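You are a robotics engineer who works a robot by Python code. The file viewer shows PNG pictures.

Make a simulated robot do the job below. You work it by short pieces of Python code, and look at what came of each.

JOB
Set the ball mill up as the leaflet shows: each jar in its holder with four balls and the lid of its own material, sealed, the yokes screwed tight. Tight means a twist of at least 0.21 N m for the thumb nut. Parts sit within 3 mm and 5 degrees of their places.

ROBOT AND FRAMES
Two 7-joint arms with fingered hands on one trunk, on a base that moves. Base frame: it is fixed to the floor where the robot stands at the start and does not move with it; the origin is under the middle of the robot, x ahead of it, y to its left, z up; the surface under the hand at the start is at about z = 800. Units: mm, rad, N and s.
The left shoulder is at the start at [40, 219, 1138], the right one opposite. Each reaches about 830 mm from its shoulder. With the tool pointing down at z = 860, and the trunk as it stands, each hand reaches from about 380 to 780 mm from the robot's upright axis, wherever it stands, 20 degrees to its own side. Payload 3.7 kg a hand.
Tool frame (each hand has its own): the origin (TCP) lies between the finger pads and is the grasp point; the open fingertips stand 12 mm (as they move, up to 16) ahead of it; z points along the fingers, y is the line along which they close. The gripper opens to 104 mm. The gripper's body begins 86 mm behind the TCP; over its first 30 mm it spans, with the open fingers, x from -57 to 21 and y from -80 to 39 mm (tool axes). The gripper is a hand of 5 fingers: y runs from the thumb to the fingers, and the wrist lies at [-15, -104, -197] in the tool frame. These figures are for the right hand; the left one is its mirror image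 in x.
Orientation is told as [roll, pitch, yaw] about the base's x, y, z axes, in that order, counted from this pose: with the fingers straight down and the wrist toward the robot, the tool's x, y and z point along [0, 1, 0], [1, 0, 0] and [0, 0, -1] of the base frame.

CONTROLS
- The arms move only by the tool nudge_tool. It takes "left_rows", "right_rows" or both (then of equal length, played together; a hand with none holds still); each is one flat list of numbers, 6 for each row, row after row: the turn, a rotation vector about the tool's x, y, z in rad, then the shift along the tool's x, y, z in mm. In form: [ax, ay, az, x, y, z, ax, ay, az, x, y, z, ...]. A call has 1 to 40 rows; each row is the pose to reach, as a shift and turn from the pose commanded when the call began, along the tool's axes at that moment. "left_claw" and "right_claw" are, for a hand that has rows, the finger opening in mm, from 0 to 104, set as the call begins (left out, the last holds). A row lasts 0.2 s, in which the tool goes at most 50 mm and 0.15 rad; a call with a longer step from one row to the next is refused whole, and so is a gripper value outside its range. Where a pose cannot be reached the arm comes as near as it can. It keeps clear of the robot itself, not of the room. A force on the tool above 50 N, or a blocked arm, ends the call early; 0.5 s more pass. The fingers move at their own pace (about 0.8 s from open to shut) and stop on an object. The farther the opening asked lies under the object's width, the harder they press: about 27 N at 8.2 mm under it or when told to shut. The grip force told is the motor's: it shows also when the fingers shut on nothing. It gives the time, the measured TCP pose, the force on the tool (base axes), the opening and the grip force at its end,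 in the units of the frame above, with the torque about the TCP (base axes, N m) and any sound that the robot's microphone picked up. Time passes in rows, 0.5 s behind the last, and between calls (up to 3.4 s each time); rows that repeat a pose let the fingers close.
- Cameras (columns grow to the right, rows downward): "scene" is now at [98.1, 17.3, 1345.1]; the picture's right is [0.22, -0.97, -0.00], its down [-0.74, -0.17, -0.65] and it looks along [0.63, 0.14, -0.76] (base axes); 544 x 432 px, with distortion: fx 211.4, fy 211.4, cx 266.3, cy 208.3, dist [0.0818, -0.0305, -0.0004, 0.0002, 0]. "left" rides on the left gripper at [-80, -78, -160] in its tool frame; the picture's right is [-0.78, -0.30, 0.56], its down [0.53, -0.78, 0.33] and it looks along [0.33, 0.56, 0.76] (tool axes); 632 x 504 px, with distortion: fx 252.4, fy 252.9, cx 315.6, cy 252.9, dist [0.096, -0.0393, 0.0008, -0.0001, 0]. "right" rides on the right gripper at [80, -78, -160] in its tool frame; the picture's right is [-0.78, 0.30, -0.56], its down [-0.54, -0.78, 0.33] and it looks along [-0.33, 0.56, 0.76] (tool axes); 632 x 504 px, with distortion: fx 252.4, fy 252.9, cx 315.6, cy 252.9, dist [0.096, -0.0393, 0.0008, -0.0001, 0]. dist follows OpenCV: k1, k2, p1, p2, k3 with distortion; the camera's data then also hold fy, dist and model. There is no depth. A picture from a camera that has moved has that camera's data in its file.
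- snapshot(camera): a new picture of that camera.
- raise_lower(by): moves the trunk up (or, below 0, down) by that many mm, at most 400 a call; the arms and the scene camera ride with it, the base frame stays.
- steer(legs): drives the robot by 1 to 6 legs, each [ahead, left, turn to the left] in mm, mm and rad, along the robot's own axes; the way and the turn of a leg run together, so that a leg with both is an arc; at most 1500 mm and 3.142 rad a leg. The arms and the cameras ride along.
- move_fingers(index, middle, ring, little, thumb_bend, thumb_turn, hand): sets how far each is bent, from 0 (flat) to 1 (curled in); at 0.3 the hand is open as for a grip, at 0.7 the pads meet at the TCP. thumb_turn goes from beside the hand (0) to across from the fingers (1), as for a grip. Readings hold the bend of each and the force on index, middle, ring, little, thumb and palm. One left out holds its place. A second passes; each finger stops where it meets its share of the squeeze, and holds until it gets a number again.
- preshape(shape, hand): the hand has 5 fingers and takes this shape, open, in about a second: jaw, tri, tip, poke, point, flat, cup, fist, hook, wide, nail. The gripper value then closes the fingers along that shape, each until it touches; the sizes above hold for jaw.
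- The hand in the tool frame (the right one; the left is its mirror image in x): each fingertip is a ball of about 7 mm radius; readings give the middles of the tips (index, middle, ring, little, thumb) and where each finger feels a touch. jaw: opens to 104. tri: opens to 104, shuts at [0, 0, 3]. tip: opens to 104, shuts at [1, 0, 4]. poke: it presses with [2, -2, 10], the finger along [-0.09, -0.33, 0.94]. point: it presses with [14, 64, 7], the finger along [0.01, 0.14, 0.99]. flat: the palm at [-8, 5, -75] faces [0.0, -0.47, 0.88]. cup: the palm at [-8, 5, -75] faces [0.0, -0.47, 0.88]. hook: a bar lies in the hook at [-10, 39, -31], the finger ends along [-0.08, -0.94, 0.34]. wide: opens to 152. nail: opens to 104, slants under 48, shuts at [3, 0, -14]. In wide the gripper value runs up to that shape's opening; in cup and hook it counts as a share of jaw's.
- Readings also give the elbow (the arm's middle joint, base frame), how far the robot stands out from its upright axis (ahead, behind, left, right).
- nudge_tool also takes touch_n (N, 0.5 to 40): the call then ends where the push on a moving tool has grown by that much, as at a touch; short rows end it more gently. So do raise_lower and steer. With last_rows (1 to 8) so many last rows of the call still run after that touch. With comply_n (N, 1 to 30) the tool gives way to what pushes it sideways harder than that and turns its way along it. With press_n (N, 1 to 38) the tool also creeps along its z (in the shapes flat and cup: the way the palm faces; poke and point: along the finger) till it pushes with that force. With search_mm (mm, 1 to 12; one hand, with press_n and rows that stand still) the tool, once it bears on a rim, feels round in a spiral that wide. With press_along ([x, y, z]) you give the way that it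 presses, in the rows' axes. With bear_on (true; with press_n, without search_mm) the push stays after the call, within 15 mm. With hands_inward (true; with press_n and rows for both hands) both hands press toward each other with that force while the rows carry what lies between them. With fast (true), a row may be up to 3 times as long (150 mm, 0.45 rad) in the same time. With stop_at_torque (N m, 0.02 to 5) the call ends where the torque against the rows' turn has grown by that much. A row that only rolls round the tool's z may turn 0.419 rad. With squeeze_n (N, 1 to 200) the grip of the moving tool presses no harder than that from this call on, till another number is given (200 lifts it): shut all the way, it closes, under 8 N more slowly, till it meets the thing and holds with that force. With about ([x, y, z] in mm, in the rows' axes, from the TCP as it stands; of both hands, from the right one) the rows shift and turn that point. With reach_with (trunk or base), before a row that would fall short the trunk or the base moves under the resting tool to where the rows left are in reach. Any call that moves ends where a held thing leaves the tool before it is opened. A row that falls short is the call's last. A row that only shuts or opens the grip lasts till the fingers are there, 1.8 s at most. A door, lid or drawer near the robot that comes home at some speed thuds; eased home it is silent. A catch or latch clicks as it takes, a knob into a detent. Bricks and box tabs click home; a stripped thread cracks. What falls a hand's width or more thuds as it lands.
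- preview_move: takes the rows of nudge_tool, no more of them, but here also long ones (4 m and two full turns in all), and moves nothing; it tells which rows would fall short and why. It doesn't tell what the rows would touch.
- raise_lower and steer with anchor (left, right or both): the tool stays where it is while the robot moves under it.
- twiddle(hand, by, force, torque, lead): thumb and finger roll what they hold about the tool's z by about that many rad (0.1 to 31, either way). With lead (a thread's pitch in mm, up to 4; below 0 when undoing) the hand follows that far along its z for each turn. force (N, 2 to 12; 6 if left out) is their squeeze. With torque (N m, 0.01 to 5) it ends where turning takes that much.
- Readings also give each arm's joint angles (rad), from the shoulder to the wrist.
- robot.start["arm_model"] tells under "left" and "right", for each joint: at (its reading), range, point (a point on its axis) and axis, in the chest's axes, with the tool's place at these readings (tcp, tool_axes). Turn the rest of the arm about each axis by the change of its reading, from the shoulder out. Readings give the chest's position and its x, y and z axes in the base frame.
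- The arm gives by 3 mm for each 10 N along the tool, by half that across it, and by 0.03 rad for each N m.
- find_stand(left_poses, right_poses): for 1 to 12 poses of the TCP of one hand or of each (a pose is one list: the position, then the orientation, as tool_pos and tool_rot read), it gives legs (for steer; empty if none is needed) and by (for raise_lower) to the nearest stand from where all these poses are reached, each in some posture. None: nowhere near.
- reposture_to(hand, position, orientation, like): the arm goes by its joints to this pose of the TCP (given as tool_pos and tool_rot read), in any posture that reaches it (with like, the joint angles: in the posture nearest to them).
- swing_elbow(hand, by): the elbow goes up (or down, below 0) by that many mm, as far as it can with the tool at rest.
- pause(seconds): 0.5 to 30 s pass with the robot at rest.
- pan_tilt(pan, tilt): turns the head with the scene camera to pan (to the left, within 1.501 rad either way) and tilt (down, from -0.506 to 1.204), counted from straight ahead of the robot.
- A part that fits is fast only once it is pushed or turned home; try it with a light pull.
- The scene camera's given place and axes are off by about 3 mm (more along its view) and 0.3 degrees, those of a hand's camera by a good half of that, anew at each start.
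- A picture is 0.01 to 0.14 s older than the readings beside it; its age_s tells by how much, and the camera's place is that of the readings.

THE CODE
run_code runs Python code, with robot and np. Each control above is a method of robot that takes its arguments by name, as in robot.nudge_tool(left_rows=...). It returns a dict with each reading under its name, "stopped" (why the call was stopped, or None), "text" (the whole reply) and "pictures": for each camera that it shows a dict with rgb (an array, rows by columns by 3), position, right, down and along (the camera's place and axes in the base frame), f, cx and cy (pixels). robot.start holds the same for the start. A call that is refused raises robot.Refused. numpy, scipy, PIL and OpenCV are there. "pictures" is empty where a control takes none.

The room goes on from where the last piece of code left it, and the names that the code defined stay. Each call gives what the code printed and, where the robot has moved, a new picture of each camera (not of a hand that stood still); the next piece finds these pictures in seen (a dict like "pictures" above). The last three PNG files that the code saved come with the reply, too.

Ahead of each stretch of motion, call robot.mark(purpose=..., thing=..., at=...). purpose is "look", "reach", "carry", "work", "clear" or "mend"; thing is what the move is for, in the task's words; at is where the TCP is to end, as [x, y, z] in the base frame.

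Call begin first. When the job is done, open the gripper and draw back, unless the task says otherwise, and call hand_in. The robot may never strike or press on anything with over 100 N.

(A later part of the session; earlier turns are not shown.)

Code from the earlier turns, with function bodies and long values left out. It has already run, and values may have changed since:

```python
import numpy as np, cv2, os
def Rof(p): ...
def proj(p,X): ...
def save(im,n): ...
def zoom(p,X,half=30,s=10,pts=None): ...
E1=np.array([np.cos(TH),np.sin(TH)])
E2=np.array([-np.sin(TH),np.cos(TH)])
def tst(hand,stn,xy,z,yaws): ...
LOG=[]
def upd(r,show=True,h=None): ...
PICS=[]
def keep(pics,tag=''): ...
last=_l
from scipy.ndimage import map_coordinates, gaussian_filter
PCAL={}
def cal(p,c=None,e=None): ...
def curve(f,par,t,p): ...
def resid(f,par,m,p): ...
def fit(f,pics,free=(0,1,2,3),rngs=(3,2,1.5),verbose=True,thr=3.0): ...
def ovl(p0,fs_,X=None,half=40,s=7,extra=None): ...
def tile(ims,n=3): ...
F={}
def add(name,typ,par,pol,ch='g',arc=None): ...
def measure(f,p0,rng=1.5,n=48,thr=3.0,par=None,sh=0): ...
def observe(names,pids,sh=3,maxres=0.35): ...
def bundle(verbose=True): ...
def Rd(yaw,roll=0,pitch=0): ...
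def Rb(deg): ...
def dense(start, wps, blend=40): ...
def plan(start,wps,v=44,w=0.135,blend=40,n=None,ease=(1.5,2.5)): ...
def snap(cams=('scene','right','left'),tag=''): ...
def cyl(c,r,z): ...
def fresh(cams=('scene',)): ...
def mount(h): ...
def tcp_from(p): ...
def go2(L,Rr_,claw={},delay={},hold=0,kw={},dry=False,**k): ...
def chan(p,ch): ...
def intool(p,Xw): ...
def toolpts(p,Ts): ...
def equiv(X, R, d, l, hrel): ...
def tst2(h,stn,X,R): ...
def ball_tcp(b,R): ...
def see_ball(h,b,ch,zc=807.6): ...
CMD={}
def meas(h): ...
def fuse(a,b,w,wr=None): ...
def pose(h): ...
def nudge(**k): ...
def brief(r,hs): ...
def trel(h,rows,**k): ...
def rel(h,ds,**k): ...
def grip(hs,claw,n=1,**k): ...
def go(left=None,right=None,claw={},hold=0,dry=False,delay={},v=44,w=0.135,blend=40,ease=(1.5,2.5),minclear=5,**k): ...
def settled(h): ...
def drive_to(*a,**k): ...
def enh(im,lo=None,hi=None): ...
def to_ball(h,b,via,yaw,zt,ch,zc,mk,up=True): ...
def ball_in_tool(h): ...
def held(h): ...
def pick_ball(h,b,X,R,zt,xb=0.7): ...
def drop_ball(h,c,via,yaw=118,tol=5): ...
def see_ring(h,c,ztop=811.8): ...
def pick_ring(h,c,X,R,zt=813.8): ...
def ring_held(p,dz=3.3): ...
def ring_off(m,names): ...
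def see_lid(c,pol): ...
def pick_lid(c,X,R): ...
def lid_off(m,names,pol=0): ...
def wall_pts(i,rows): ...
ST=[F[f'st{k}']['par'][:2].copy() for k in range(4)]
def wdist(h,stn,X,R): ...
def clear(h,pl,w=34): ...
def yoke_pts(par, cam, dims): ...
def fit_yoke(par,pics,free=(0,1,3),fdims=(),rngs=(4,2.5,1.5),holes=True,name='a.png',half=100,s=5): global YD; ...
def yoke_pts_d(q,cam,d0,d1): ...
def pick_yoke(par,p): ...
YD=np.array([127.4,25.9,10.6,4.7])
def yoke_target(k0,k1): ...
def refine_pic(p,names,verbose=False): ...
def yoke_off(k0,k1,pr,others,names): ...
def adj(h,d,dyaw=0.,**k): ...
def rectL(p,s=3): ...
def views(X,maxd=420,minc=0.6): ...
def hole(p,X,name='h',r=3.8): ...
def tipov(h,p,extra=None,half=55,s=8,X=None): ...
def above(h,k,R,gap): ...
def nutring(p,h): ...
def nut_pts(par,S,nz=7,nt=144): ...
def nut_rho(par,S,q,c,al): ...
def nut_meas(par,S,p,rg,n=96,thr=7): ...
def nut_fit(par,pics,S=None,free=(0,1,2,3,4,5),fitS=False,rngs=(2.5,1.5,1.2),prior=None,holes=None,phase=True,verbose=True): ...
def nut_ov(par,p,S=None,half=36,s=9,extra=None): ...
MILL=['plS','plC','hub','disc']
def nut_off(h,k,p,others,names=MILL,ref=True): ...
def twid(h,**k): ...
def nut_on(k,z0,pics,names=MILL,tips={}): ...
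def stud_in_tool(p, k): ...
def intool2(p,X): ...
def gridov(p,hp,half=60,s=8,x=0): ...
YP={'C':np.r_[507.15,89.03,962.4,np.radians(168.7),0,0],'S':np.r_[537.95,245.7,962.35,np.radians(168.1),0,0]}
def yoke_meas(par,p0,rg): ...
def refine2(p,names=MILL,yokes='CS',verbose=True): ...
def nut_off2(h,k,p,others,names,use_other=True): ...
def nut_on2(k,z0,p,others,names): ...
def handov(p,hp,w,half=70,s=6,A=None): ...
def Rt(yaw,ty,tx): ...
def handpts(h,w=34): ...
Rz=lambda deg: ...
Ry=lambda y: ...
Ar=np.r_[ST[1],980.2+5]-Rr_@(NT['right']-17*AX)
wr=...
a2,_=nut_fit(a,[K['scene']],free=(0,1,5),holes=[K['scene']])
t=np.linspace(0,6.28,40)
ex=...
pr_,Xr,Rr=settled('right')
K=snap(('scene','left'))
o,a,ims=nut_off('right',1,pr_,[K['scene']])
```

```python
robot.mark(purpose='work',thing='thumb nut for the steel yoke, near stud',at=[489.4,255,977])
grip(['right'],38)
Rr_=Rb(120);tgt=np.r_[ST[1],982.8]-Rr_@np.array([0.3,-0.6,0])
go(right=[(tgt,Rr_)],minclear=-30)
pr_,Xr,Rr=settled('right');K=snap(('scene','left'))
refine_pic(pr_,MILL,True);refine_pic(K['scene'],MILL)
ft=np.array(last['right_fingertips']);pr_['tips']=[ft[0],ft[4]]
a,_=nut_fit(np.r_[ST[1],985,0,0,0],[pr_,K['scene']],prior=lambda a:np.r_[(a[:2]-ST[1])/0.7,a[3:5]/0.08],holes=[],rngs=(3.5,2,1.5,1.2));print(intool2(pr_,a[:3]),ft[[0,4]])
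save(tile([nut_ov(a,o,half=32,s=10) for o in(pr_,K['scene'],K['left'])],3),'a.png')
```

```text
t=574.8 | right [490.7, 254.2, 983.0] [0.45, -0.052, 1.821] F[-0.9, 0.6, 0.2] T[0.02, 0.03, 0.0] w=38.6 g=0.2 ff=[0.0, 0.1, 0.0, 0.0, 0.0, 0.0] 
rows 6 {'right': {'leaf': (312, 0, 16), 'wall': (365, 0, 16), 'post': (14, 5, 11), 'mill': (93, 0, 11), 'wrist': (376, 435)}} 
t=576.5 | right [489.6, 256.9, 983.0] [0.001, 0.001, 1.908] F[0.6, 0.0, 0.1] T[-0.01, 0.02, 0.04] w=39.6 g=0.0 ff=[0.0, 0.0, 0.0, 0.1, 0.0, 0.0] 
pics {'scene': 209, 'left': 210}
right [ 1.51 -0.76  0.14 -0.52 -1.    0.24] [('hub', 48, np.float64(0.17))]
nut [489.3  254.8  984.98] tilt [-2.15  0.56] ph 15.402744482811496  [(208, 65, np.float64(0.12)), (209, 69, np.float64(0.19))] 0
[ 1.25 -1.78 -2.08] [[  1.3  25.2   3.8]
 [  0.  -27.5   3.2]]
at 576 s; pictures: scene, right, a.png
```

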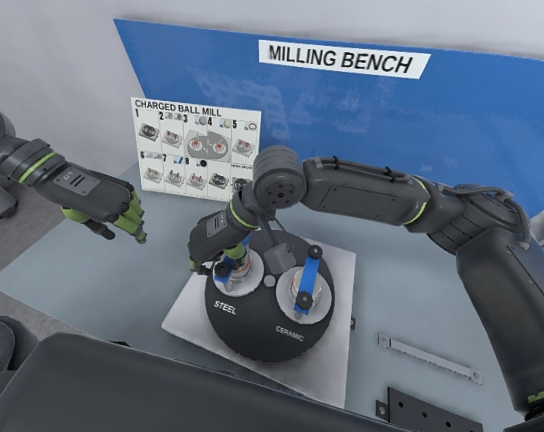

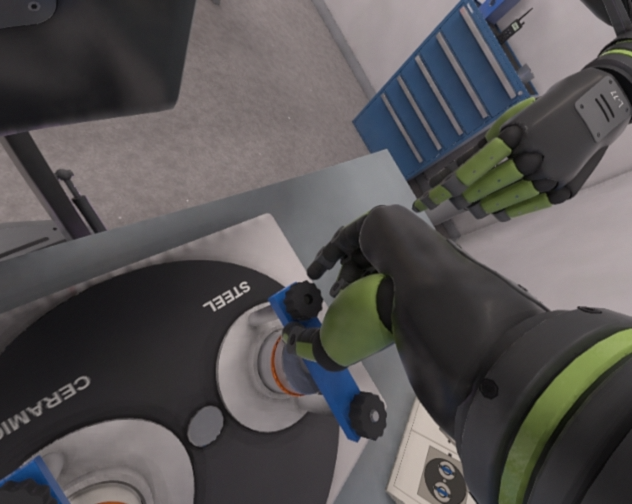

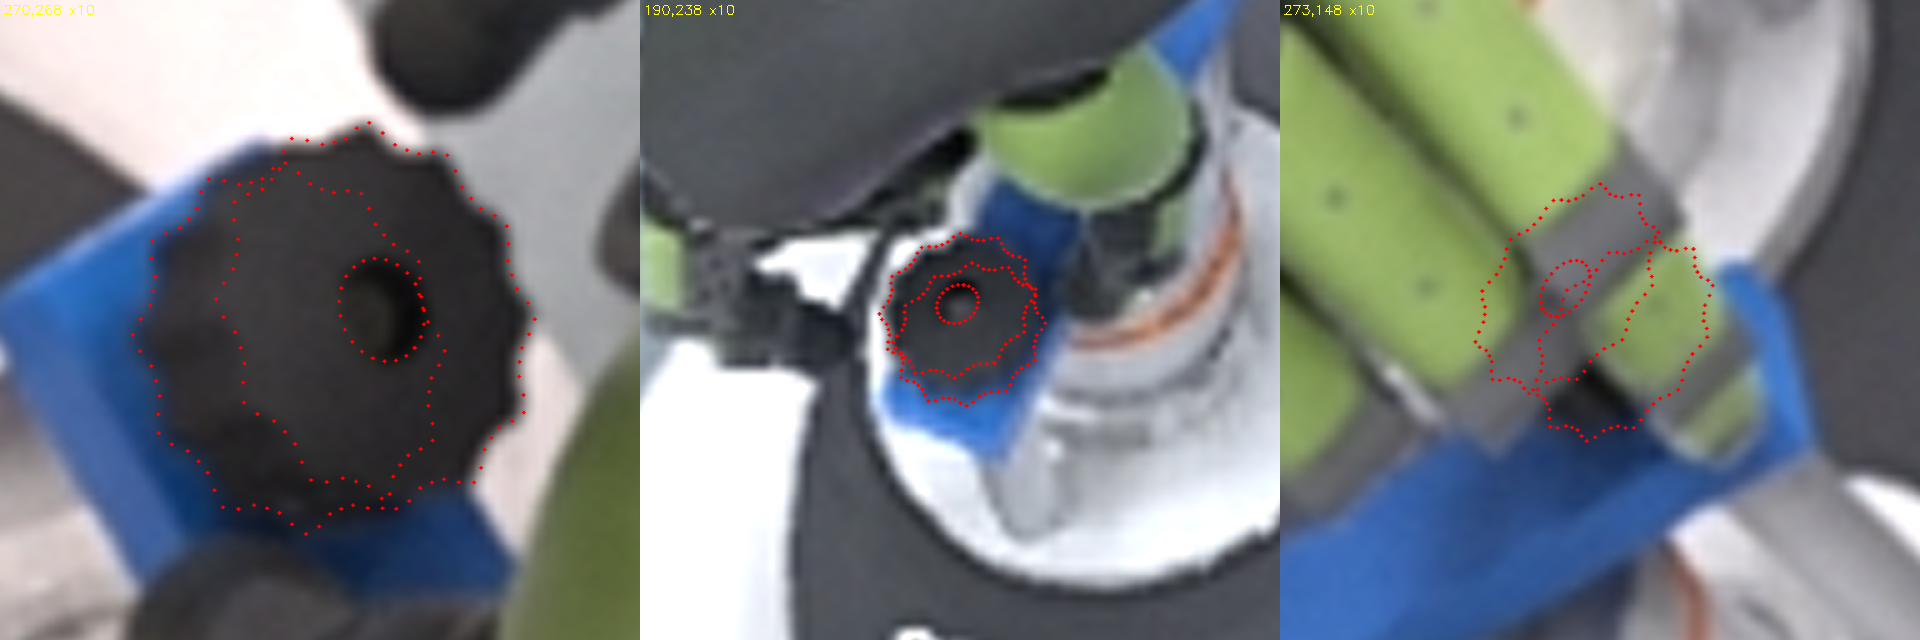

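```python
r=twid('right',by=20.5,lead=2.0,force=6)
pr_,Xr,Rr=settled('right');K=snap(('scene','left'))
refine_pic(pr_,MILL,True);refine_pic(K['scene'],MILL)
ft=np.array(last['right_fingertips']);pr_['tips']=[ft[0],ft[4]]
a,_=nut_fit(np.r_[ST[1],979.5,0,0,0],[pr_,K['scene']],prior=lambda a:np.r_[(a[:2]-ST[1])/0.3,a[3:5]/0.02],holes=[],rngs=(3.5,2,1.5,1.2));print(intool2(pr_,a[:3]),ft[[0,4]])
save(tile([enh(zoom(cal(o),a[:3]-[0,0,6],30,10),0,170) for o in(pr_,K['scene'],K['left'])],3),'a.png')
```

```text
t=634.4 stopped=it turns too hard, or the strokes slip, at about 0.25 N m
 right: [488.3, 255.3, 976.9] [0.003, 0.001, 1.908] F[0.1, -0.4, 0.0] T[0.03, 0.0, 0.05] w=35.7 g=0.0 ff=[0.0, 0.0, 0.2, 0.1, 0.0, 0.0] ['fingers rolled: 20.281', 'strokes: 28', 'stopped: it turns too hard, or the strokes slip, at about 0.25 N m']
[[5.1, 22.1, 3.9], [-8.3, -3.2, -50.0], [-25.6, -5.8, -58.8], [-37.1, -7.2, -64.6], [-5.1, -23.5, 2.0]]
pics {'scene': 212, 'left': 213}
right [ 0.66 -1.62  0.24 -0.84 -0.61  0.1 ] [('hub', 48, np.float64(0.15))]
nut [488.98 254.43 980.48] tilt [-0.04  0.07] ph 21.076552147211665  [(211, 51, np.float64(0.19)), (212, 61, np.float64(0.16))] 0
[ 1.55 -2.14 -3.13] [[  5.1  22.1   3.9]
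 [ -5.1 -23.5   2. ]]
at 634 s; pictures: scene, right, a.png
```

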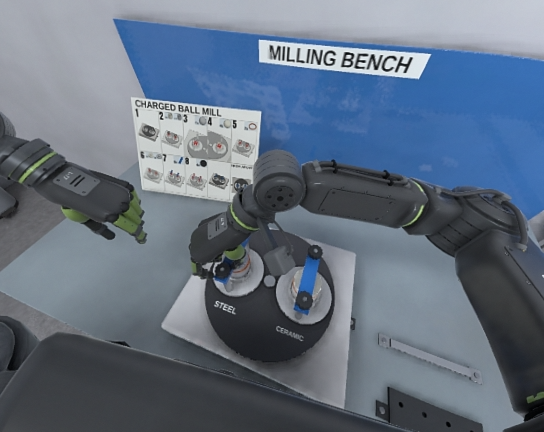

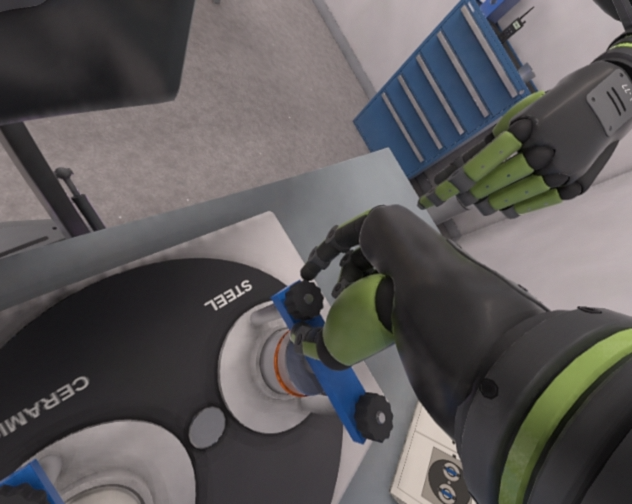

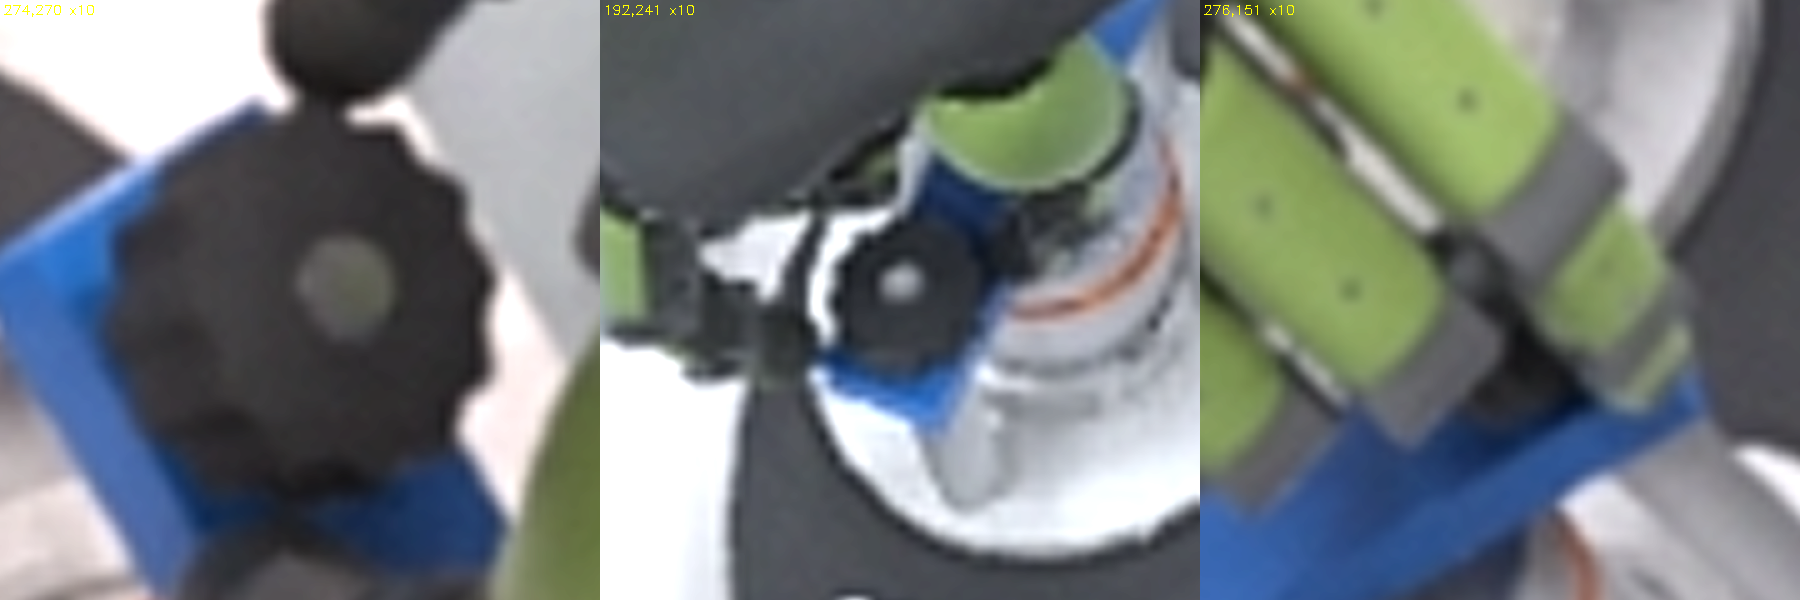

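```python
ax=intool2(pr_,a[:3])
grip(['right'],0,n=3,squeeze_n=27)
print(last['right_fingertips'],last['right_touch'])
T0=last['right_torque'][2]
r=trel('right',[[0,0,0.035*i,0,0,0] for i in range(1,27)],stop_at_torque=float(np.clip(0.33-T0,0.15,0.45)),about=[float(ax[0]),float(ax[1]),0.])
print(last['right_fingertips'],last['right_touch'])
pr_,Xr,Rr=settled('right');K=snap(('scene','left'))
refine_pic(pr_,MILL,True);refine_pic(K['scene'],MILL)
ft=np.array(last['right_fingertips']);pr_['tips']=[ft[0],ft[4]]
a,_=nut_fit(np.r_[ST[1],979.5,0,0,0],[pr_,K['scene']],prior=lambda a:np.r_[(a[:2]-ST[1])/0.3,a[3:5]/0.02],holes=[],rngs=(3.5,2,1.5,1.2));print(intool2(pr_,a[:3]),ft[[0,4]])
save(tile([enh(zoom(cal(o),a[:3]-[0,0,6],30,10),0,170) for o in(pr_,K['scene'],K['left'])],3),'a.png')
```

```text
t=636.1 | right [488.4, 255.6, 976.7] [0.003, 0.0, 1.909] F[0.2, 1.3, 0.0] T[0.0, 0.0, -0.04] w=19.5 g=26.9 ff=[25.8, 0.1, 0.0, 0.0, 24.6, 0.0] 
[[0.0, 15.8, 3.3], [-9.0, -3.1, -55.6], [-26.1, -6.5, -62.7], [-36.3, -6.7, -67.3], [0.3, -20.0, 3.5]] [[0.5, 11.5, 4.2], None, None, None, [0.3, -15.6, 3.9]]
t=640.3 STOP[stopped in row 13 (right hand): the torque grew by the amount asked; the commanded pose is now the measured on] | right [488.5, 255.5, 976.8] [0.006, -0.001, 1.498] F[0.2, 1.7, 0.0] T[0.0, 0.03, 0.36] w=18.5 g=26.6 ff=[29.0, 0.0, 0.0, 0.1, 27.6, 0.0] 
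[[0.0, 15.8, 3.3], [-9.1, -2.7, -58.9], [-25.2, -3.9, -65.5], [-36.9, -5.4, -70.4], [-2.4, -19.8, 2.5]] [[0.5, 13.1, 4.1], None, None, None, [-1.8, -15.7, 2.1]]
pics {'scene': 215, 'left': 216}
right [-0.22 -4.56  0.46 -1.44  0.33  0.09] [('plS', 18, np.float64(0.06)), ('hub', 47, np.float64(0.33))]
nut [488.77 254.96 980.54] tilt [ 0.06 -0.04] ph 13.391198842799716  [(214, 56, np.float64(0.2)), (215, 66, np.float64(0.31))] 0
[ 1.27 -2.37 -2.98] [[  0.   15.8   3.3]
 [ -2.4 -19.8   2.5]]
at 640 s; pictures: scene, right, a.png
```

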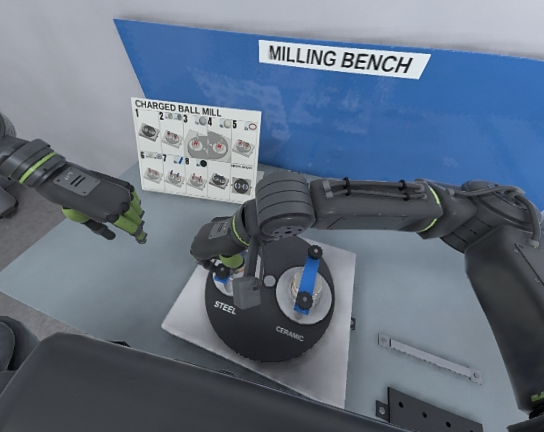

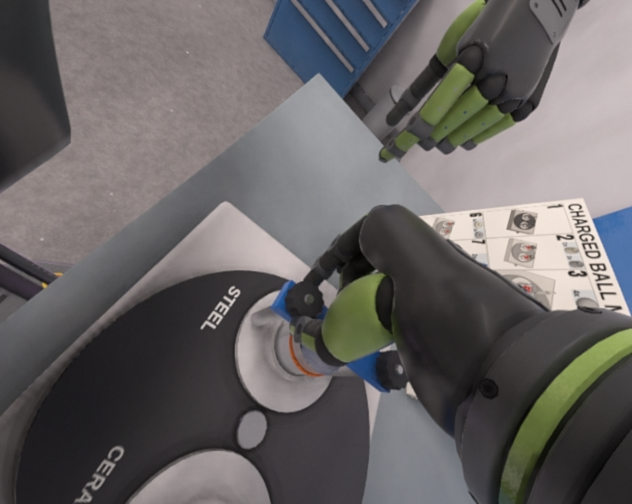

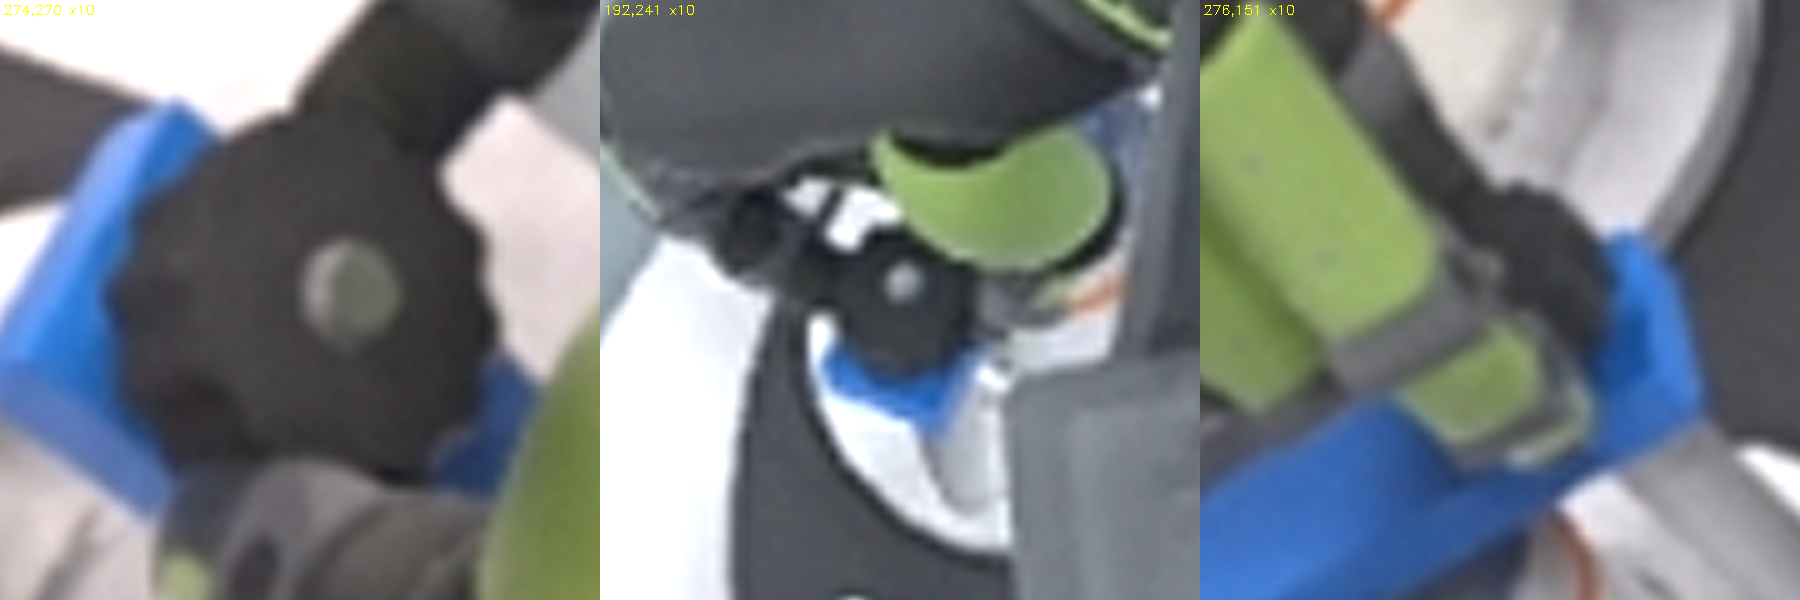

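```python
tgt=np.r_[520*E1-50*E2,1040.]
robot.mark(purpose='clear',thing='thumb nut for the steel yoke, near stud',at=[float(v) for v in tgt])
grip(['right'],46)
CMD.pop('right',None);X,R=pose('right')
wr=[(X+[0,0,60],R,25),(np.r_[540*E1+170*E2,1050.],Rb(90),60),(tgt,Rb(80))]
go(right=wr,claw={'right':80},ease=(2.5,3))
pr_,Xr,Rr=settled('right');K=snap(('scene','left'));pl_=K['left']
pics=[pr_,pl_,K['scene']]
for q in pics:refine_pic(q,MILL,True)
for k0,k1 in((0,1),(2,3)):
    c=(ST[k0]+ST[k1])/2;d=ST[k1]-ST[k0];print('stud middle',c,np.degrees(np.arctan2(d[1],d[0])))
    par=fit_yoke(np.r_[c,962.5,np.arctan2(d[1],d[0]),0,0],pics,free=(0,1,2,3,4),rngs=(3,2,1.5,1.2),name=None,holes=False)
for k in range(4):
    a,_=nut_fit(np.r_[ST[k],979.3,0,0,0],[K['scene']],free=(0,1,2,5),prior=lambda a:(a[:2]-ST[k])/0.15,holes=[],rngs=(2,1.5,1.2))
save(tile([zoom(cal(q),np.array([523,167,925.]),h_,s_) for q,h_,s_ in((pr_,120,4),(pl_,120,4))],2),'a.png')
save(zoom(cal(K['scene']),np.array([523,167,925.]),90,6),'b.png')
```

```text
t=641.8 | right [488.4, 255.2, 976.9] [0.008, 0.0, 1.49] F[0.4, 0.5, 0.4] T[0.01, 0.03, -0.02] w=46.8 g=0.1 ff=[0.0, 0.0, 0.1, 0.0, 0.0, 0.0] 
rows 14 {'right': {'leaf': (341, 0, 8), 'wall': (382, 7, 6), 'post': (35, 0, 11), 'mill': (96, 0, 11), 'wrist': (278, 341)}} 
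t=645.6 | right [501.9, -146.1, 1038.4] [-0.009, -0.001, 1.211] F[0.1, 0.6, -0.1] T[-0.02, 0.02, -0.01] w=78.8 g=0.1 ff=[0.1, 0.1, 0.1, 0.0, 0.1, 0.1] 
pics {'scene': 218, 'left': 219}
right [-0.37 -0.73 -1.27 -2.24  0.89 -0.47] [('plS', 29, np.float64(0.32)), ('plC', 36, np.float64(0.19)), ('disc', 44, np.float64(0.14))]
left [-4.94 -0.24  0.1   1.83 -0.34 -4.76] [('plS', 24, np.float64(0.61)), ('plC', 28, np.float64(0.13)), ('disc', 29, np.float64(0.21))]
scene [-0.01  0.15  0.1   0.42 -0.06  0.46] [('plS', 39, np.float64(0.08)), ('plC', 42, np.float64(0.09)), ('hub', 48, np.float64(0.14)), ('disc', 44, np.float64(0.06))]
stud middle [538.53 245.31] 168.94051425242688
yoke [537.59 245.12 962.77] [167.92   0.1    0.  ] dims [127.4  25.9  10.6   4.7] n [79, 69, 77] res 0.2
stud middle [507.93  88.63] 169.0407735282211
yoke [507.54  88.6  962.44] [168.67   0.2    0.  ] dims [127.4  25.9  10.6   4.7] n [77, 83, 74] res 0.1
nut [587.69 235.69 979.28] tilt [0. 0.] ph 11.068617498003025  [(218, 94, np.float64(0.15))] 0
nut [489.36 254.26 980.54] tilt [0. 0.] ph 13.62938767595285  [(218, 88, np.float64(0.2))] 0
nut [556.95  78.92 980.18] tilt [0. 0.] ph 17.28057041490821  [(218, 95, np.float64(0.19))] 0
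nut [458.9   97.78 980.44] tilt [0. 0.] ph 0.018656188882284347  [(218, 85, np.float64(0.11))] 0
at 646 s; pictures: scene, right, a.png, b.png
```

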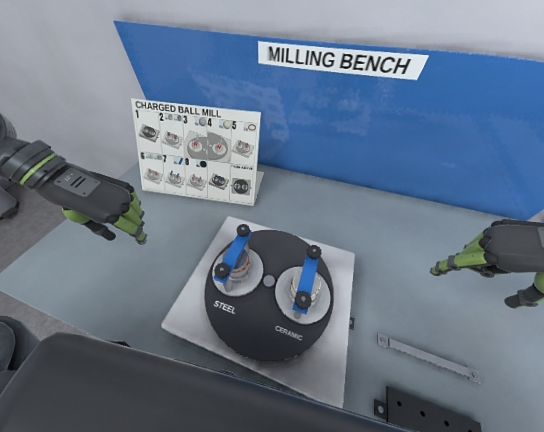

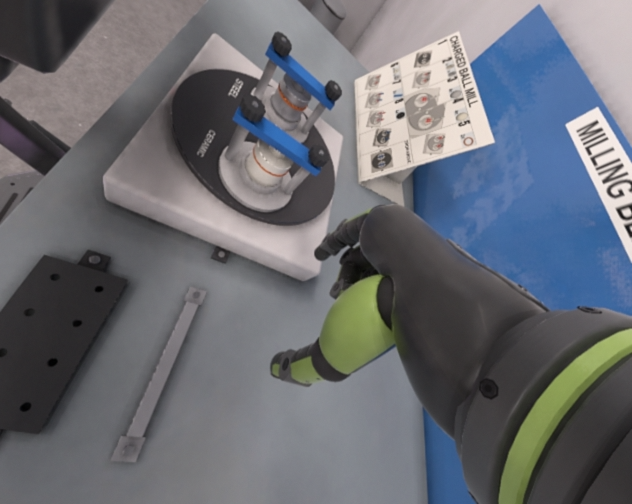

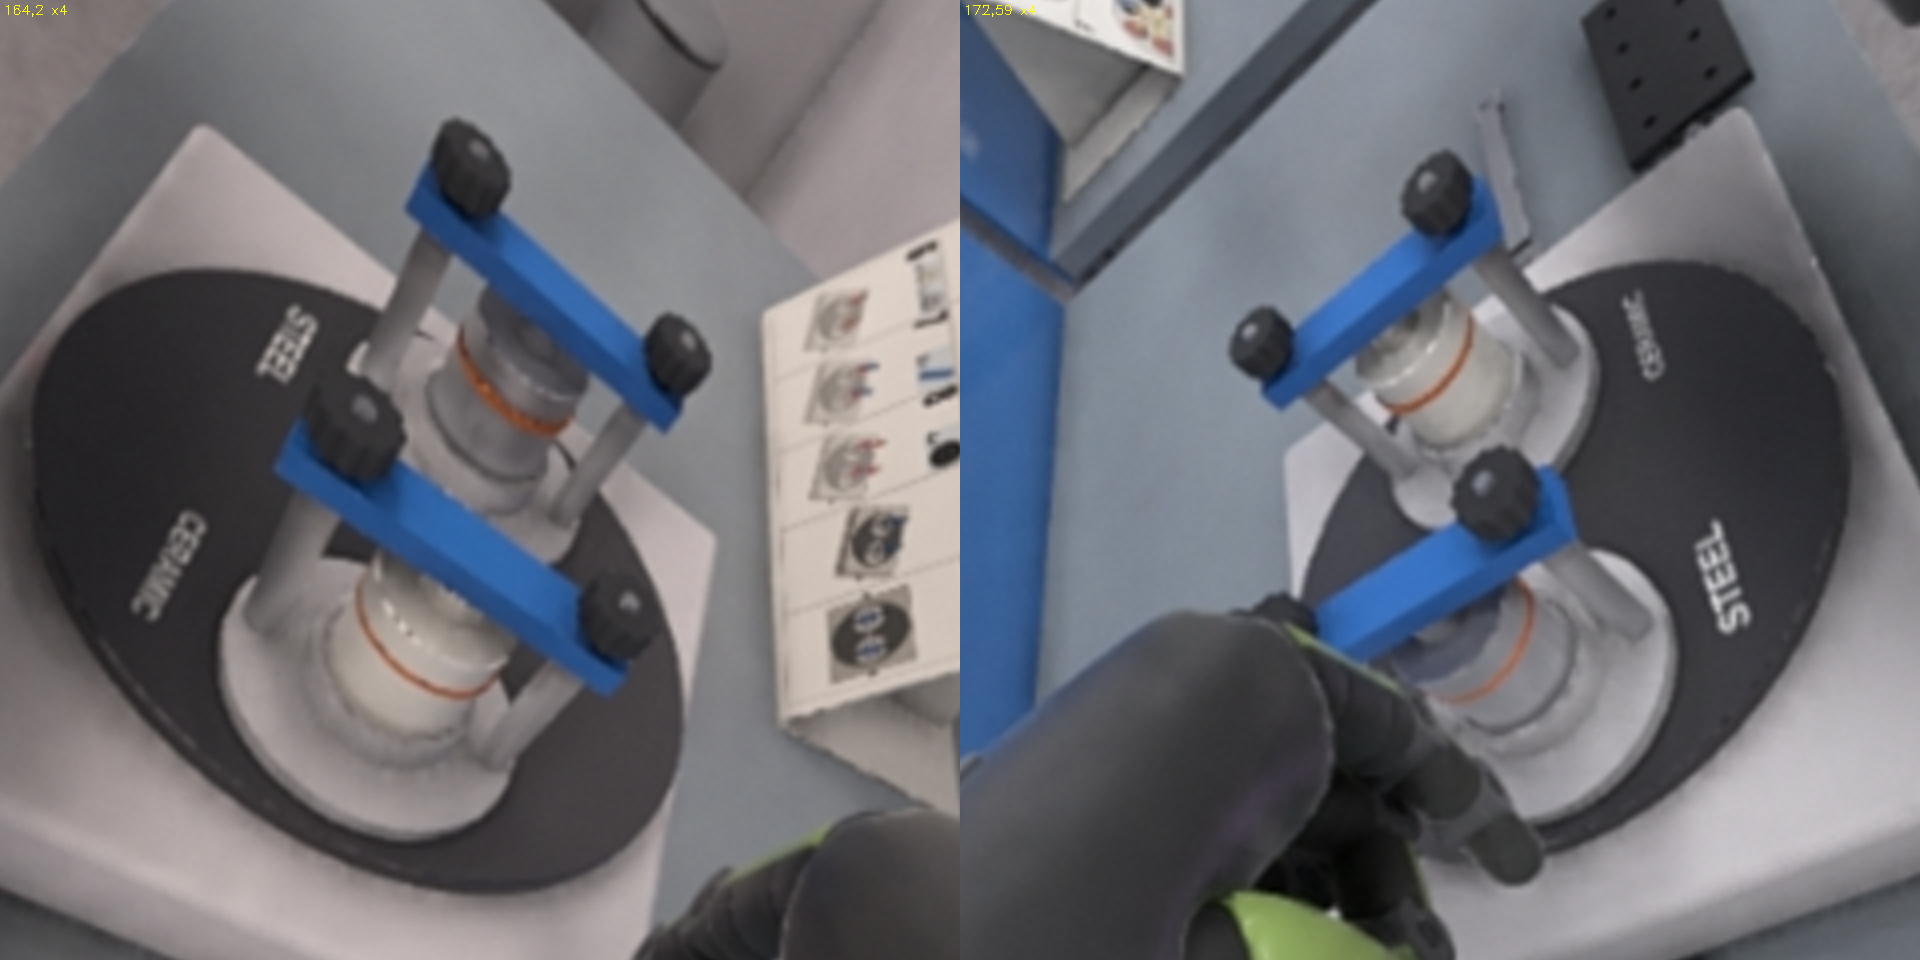

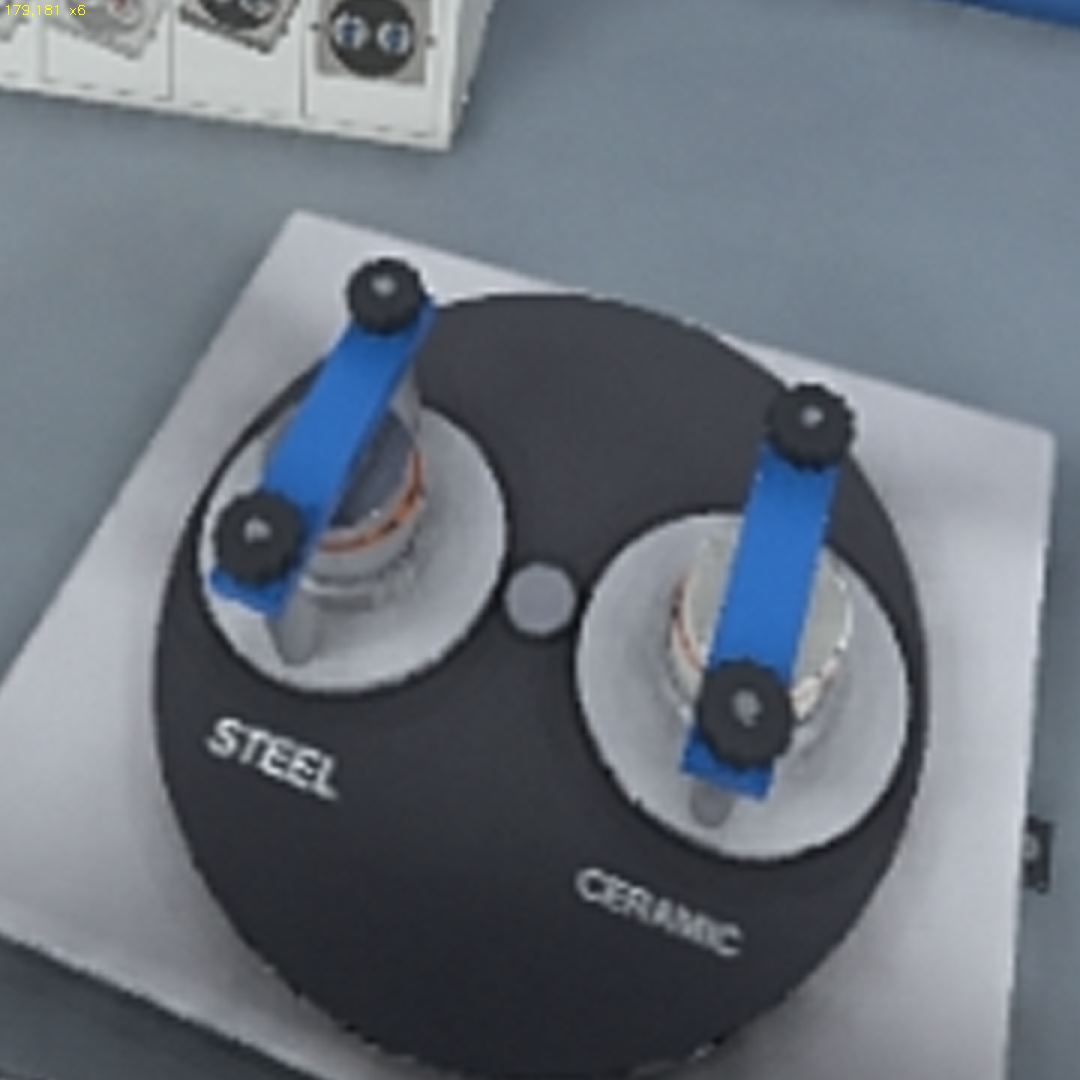

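```python
import re
for l in LOG:
    t=l.get('text','')
    for ln in t.split('\n'):
        if re.search(r'sound|crack|thud|click|heard|left the tool|dropped|blocked|bump|50 N',ln,re.I): print(l.get('time_s'),ln[:160])
mx=max((np.linalg.norm(l[h+'_wrist_force']),l['time_s'],h) for l in LOG for h in('left','right') if h+'_wrist_force' in l);print('max force read',mx)
print(last['left_width'],last['right_width'],last['left_tool_pos'],last['right_tool_pos'])
save(tile([enh(zoom(cal(q),np.array([x,y,928.]),45,10)) for q,(x,y) in((pr_,(538.5,245.3)),(pl_,(538.5,245.3)),(pr_,(508,88.6)),(pl_,(508,88.6)))],2),'a.png')
```

```text
max force read (np.float64(9.663332758422428), 213.3, 'right')
45.7 78.8 [504.6, 434.5, 1026.1] [501.9, -146.1, 1038.4]
at 646 s; pictures: a.png
```

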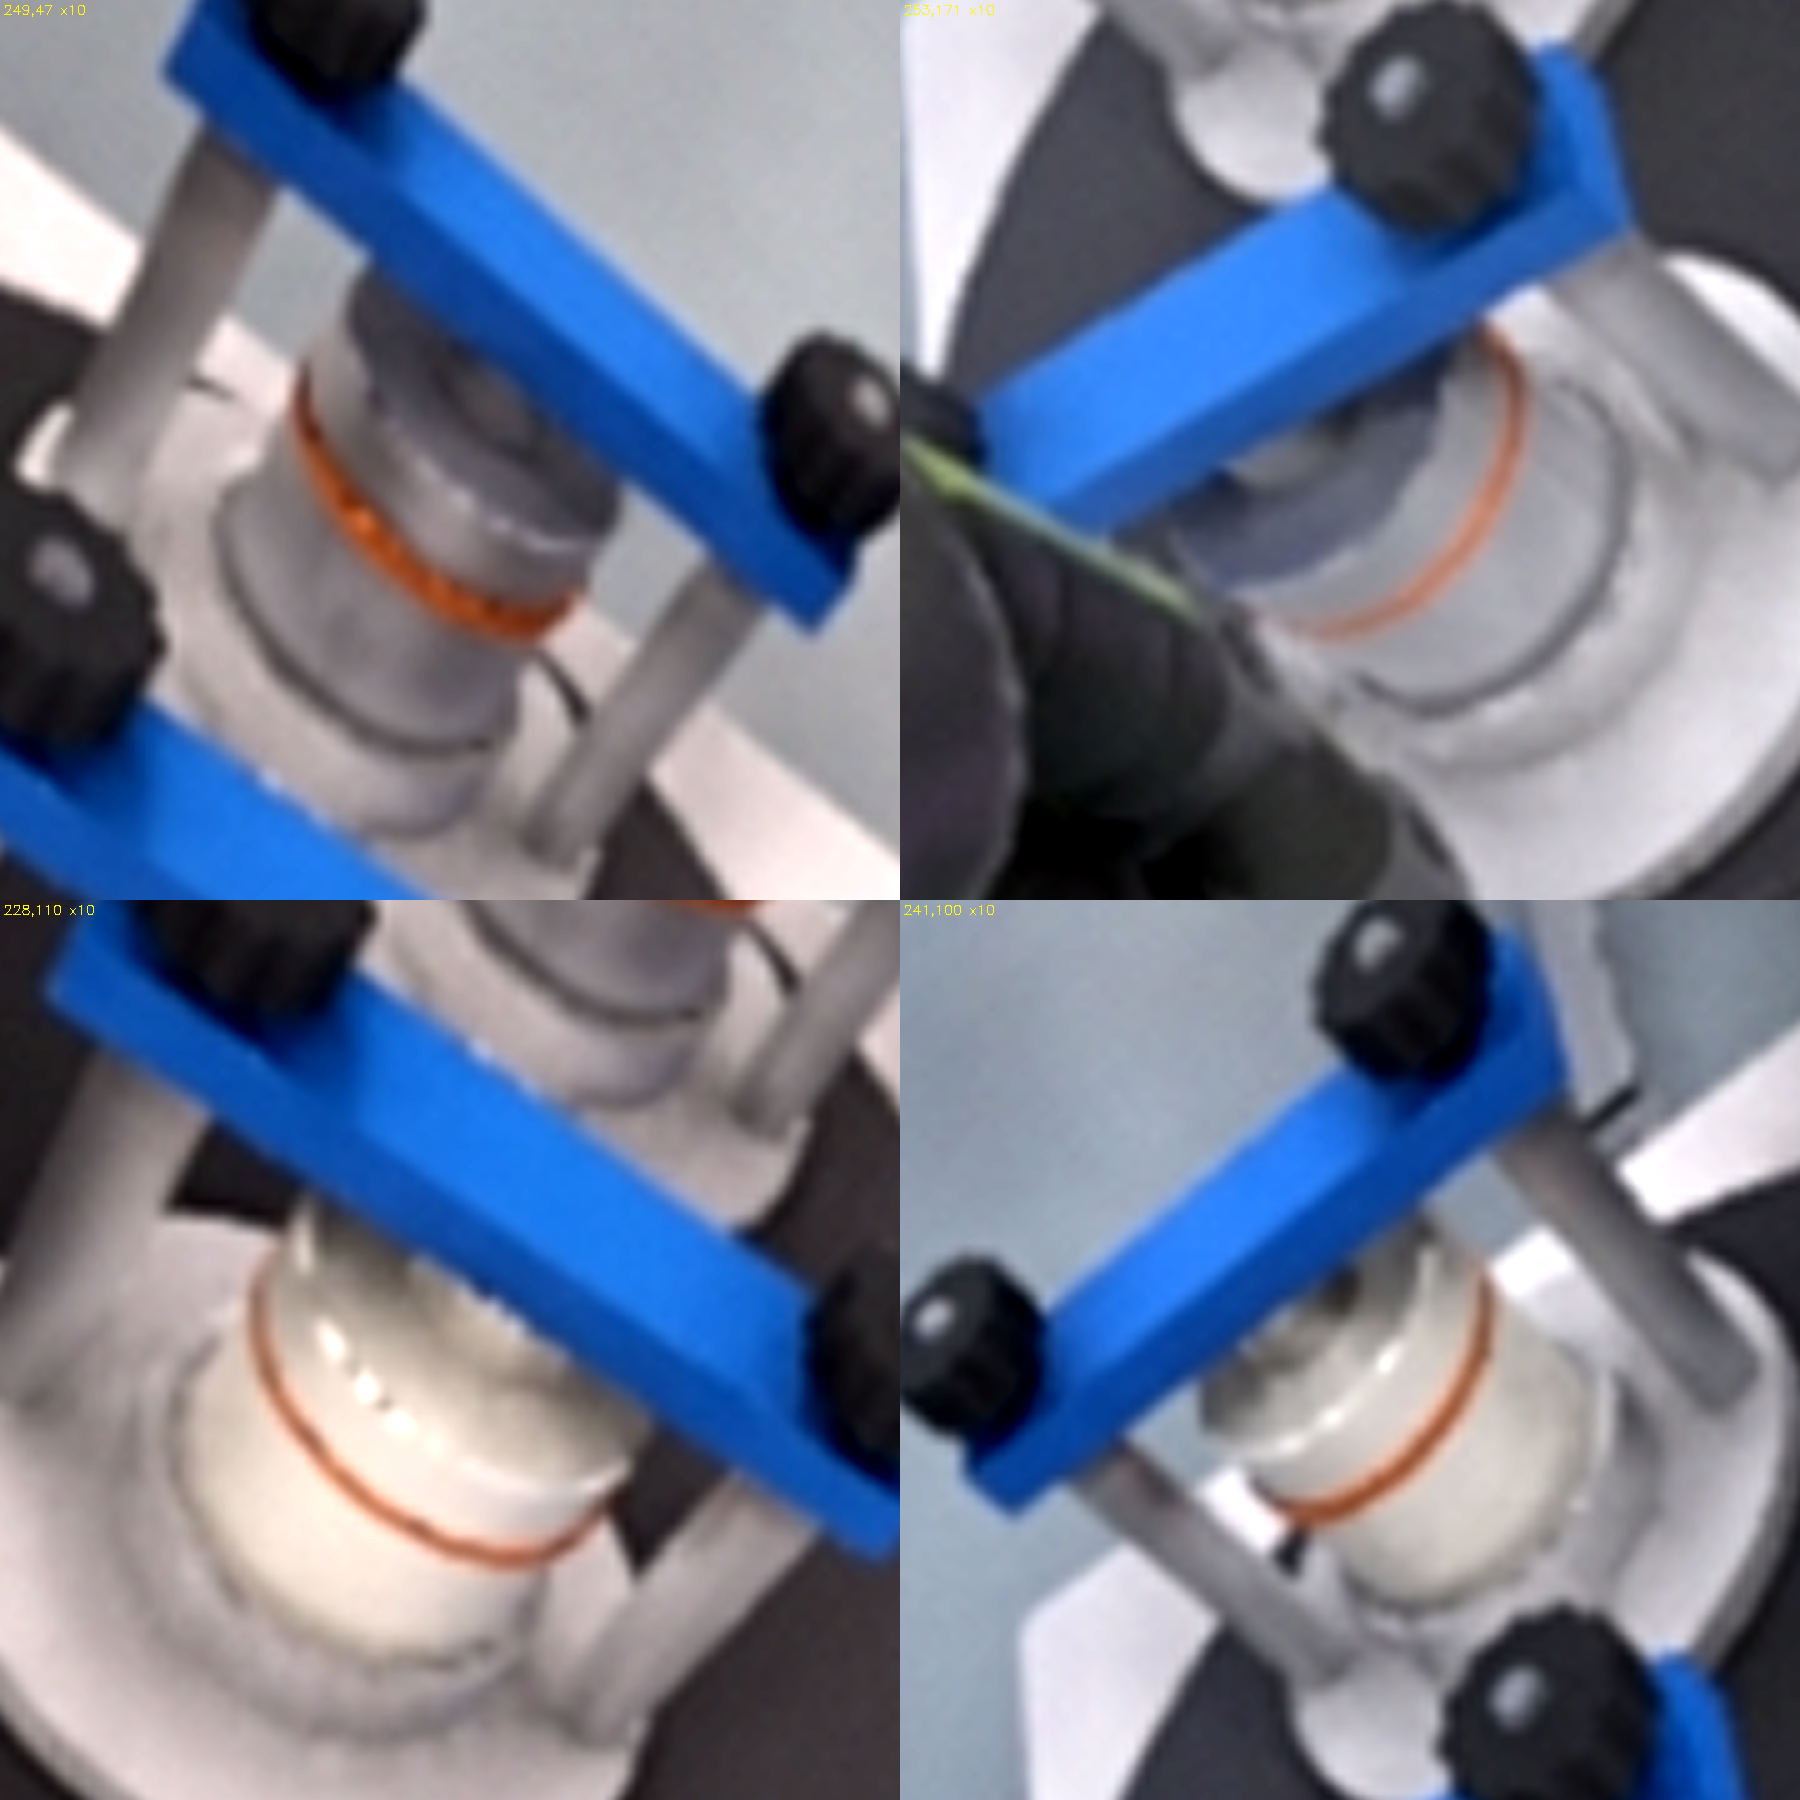

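```python
def orange(p): 
    im=p['rgb'].astype(float);return im[...,0]-im[...,2]
def ring_edges(p,c,z=932.,r=26.):
    # for each azimuth on the camera's side: lower and upper edge of the orange band, as heights on a cylinder of radius r
    q=cal(p);g=gaussian_filter(orange(p),0.4);a0=np.arctan2(*(q['position'][:2]-c)[::-1]);o=[]
    zs=np.arange(z-16,z+12,0.1)
    for a_ in a0+np.radians(np.arange(-75,76,7.5)):
        P=np.c_[c[0]+r*np.cos(a_)+0*zs,c[1]+r*np.sin(a_)+0*zs,zs];uv=proj(q,P)
        v=map_coordinates(g,[uv[:,1],uv[:,0]],order=3,mode='nearest');i=v.argmax()
        if v[i]<45:continue
        th=(v[i]+10)/2;lo=i;hi=i
        while lo>0 and v[lo]>th:lo-=1
        while hi<len(v)-1 and v[hi]>th:hi+=1
        o.append((round(np.degrees(a_)%360),round(zs[lo],1),round(zs[hi],1)))
    return o
for nm,c in(('S',np.array([538.5,245.3])),('C',np.array([508.,88.6]))):
    for i in (217,219,157,161,214,142,170,218):
        p=PICS[i];q=cal(p);v=q['position']-np.r_[c,930];e=ring_edges(p,c)
        print(nm,i,p['cam'],'el',round(np.degrees(np.arctan2(v[2],np.hypot(*v[:2])))),[(int(a_),float(b),float(c_)) for a_,b,c_ in e[::3]])
```

```text
S 217 right el 30 [(200, 917.0, 924.2), (222, 918.1, 925.1), (245, 918.5, 925.4), (267, 918.6, 925.0), (290, 918.3, 924.8), (312, 917.0, 924.4)]
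S 219 left el 42 [(91, 919.3, 924.7), (113, 919.4, 925.1), (136, 919.4, 925.0)]
S 157 right el 47 [(182, 916.0, 921.6), (205, 916.9, 923.4), (227, 917.6, 924.0), (250, 917.6, 924.0), (272, 916.7, 923.8), (295, 916.0, 923.0), (317, 916.0, 920.3)]
S 161 right el 52 [(183, 916.0, 920.5), (206, 916.0, 922.2), (228, 916.3, 922.9), (251, 916.0, 922.6), (273, 916.0, 921.8), (296, 916.0, 920.0)]
S 214 right el 55 [(190, 916.0, 922.4), (213, 916.0, 923.1), (235, 916.0, 923.2), (258, 916.0, 922.0), (280, 916.0, 924.2)]
S 142 left el 70 []
S 170 left el 62 []
S 218 scene el 62 [(251, 916.0, 925.7)]
C 217 right el 42 [(211, 916.0, 924.2), (234, 916.1, 923.8), (256, 916.3, 923.9), (279, 916.0, 923.0), (301, 916.0, 921.6)]
C 219 left el 31 [(26, 916.0, 923.1), (49, 918.5, 925.5), (71, 919.6, 926.3), (94, 919.6, 926.2), (116, 919.8, 926.4), (139, 919.4, 926.4)]
C 157 right el 73 []
C 161 right el 73 [(108, 916.0, 929.9)]
C 214 right el 56 []
C 142 left el 44 [(13, 916.0, 919.5), (35, 916.0, 923.6), (58, 917.7, 924.3), (80, 918.8, 925.2), (103, 918.9, 925.2), (125, 918.7, 925.6), (148, 916.8, 925.2)]
C 170 left el 38 [(9, 916.0, 920.0), (32, 917.3, 923.3), (54, 918.3, 924.2), (77, 919.0, 924.7), (99, 919.5, 925.5), (122, 918.7, 925.5), (144, 916.9, 925.3)]
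C 218 scene el 67 []
at 646 s; pictures: none, as the robot has not moved
```

```python
for nm,c,ids in(('S',np.array([538.5,245.3]),(217,219,157,161,214,209,213)),('C',np.array([508.,88.6]),(217,219,142,170,166,193))):
    ps=[PICS[i] for i in ids]
    for p in ps:
        PCAL[p['id']]=np.zeros(6);refine_pic(p,MILL)
    ims=[]
    for what,z0,r0,pol,arc in(('ring outer',919.,26.5,-1,1.0),('lid lower',924.,26.,1,1.0)):
        f=dict(name=nm+' '+what,type='circle',par=np.r_[c,z0,r0],pol=pol,ch='o',arc=(0,arc))
        fit(f,ps,rngs=(2.5,1.5,1.2),thr=8);print('    off',f['par'][:2]-c);F[f['name']]=f
    save(tile([ovl(p,[F[nm+' ring outer'],F[nm+' lid lower']],half=36,s=8) for p in ps[:6]],3),nm+'.png')
```

```text
S ring outer [538.76 244.7  921.37  28.75] [(217, 48, 0.21), (219, 48, 0.11), (157, 48, 0.29), (161, 48, 0.1), (214, 32, 0.11), (209, 34, 0.5), (213, 48, 0.59)]
    off [ 0.26 -0.6 ]
S lid lower [538.15 244.45 926.37  27.32] [(217, 48, 0.1), (219, 48, 0.29), (157, 48, 0.1), (161, 48, 0.3), (214, 31, 0.29), (209, 33, 1.0), (213, 44, 0.5)]
    off [-0.35 -0.85]
C ring outer [508.91  87.26 921.59  29.55] [(217, 48, 0.05), (219, 48, 0.09), (142, 48, 0.01), (170, 48, 0.01), (166, 48, 0.09), (193, 48, 0.09)]
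    off [ 0.91 -1.34]
C lid lower [508.91  87.42 926.54  28.42] [(217, 46, 0.19), (219, 48, 0.21), (142, 48, 0.19), (170, 48, 0.2), (166, 48, 0.3), (193, 47, 0.31)]
    off [ 0.91 -1.18]
at 646 s; pictures: S.png, C.png
```

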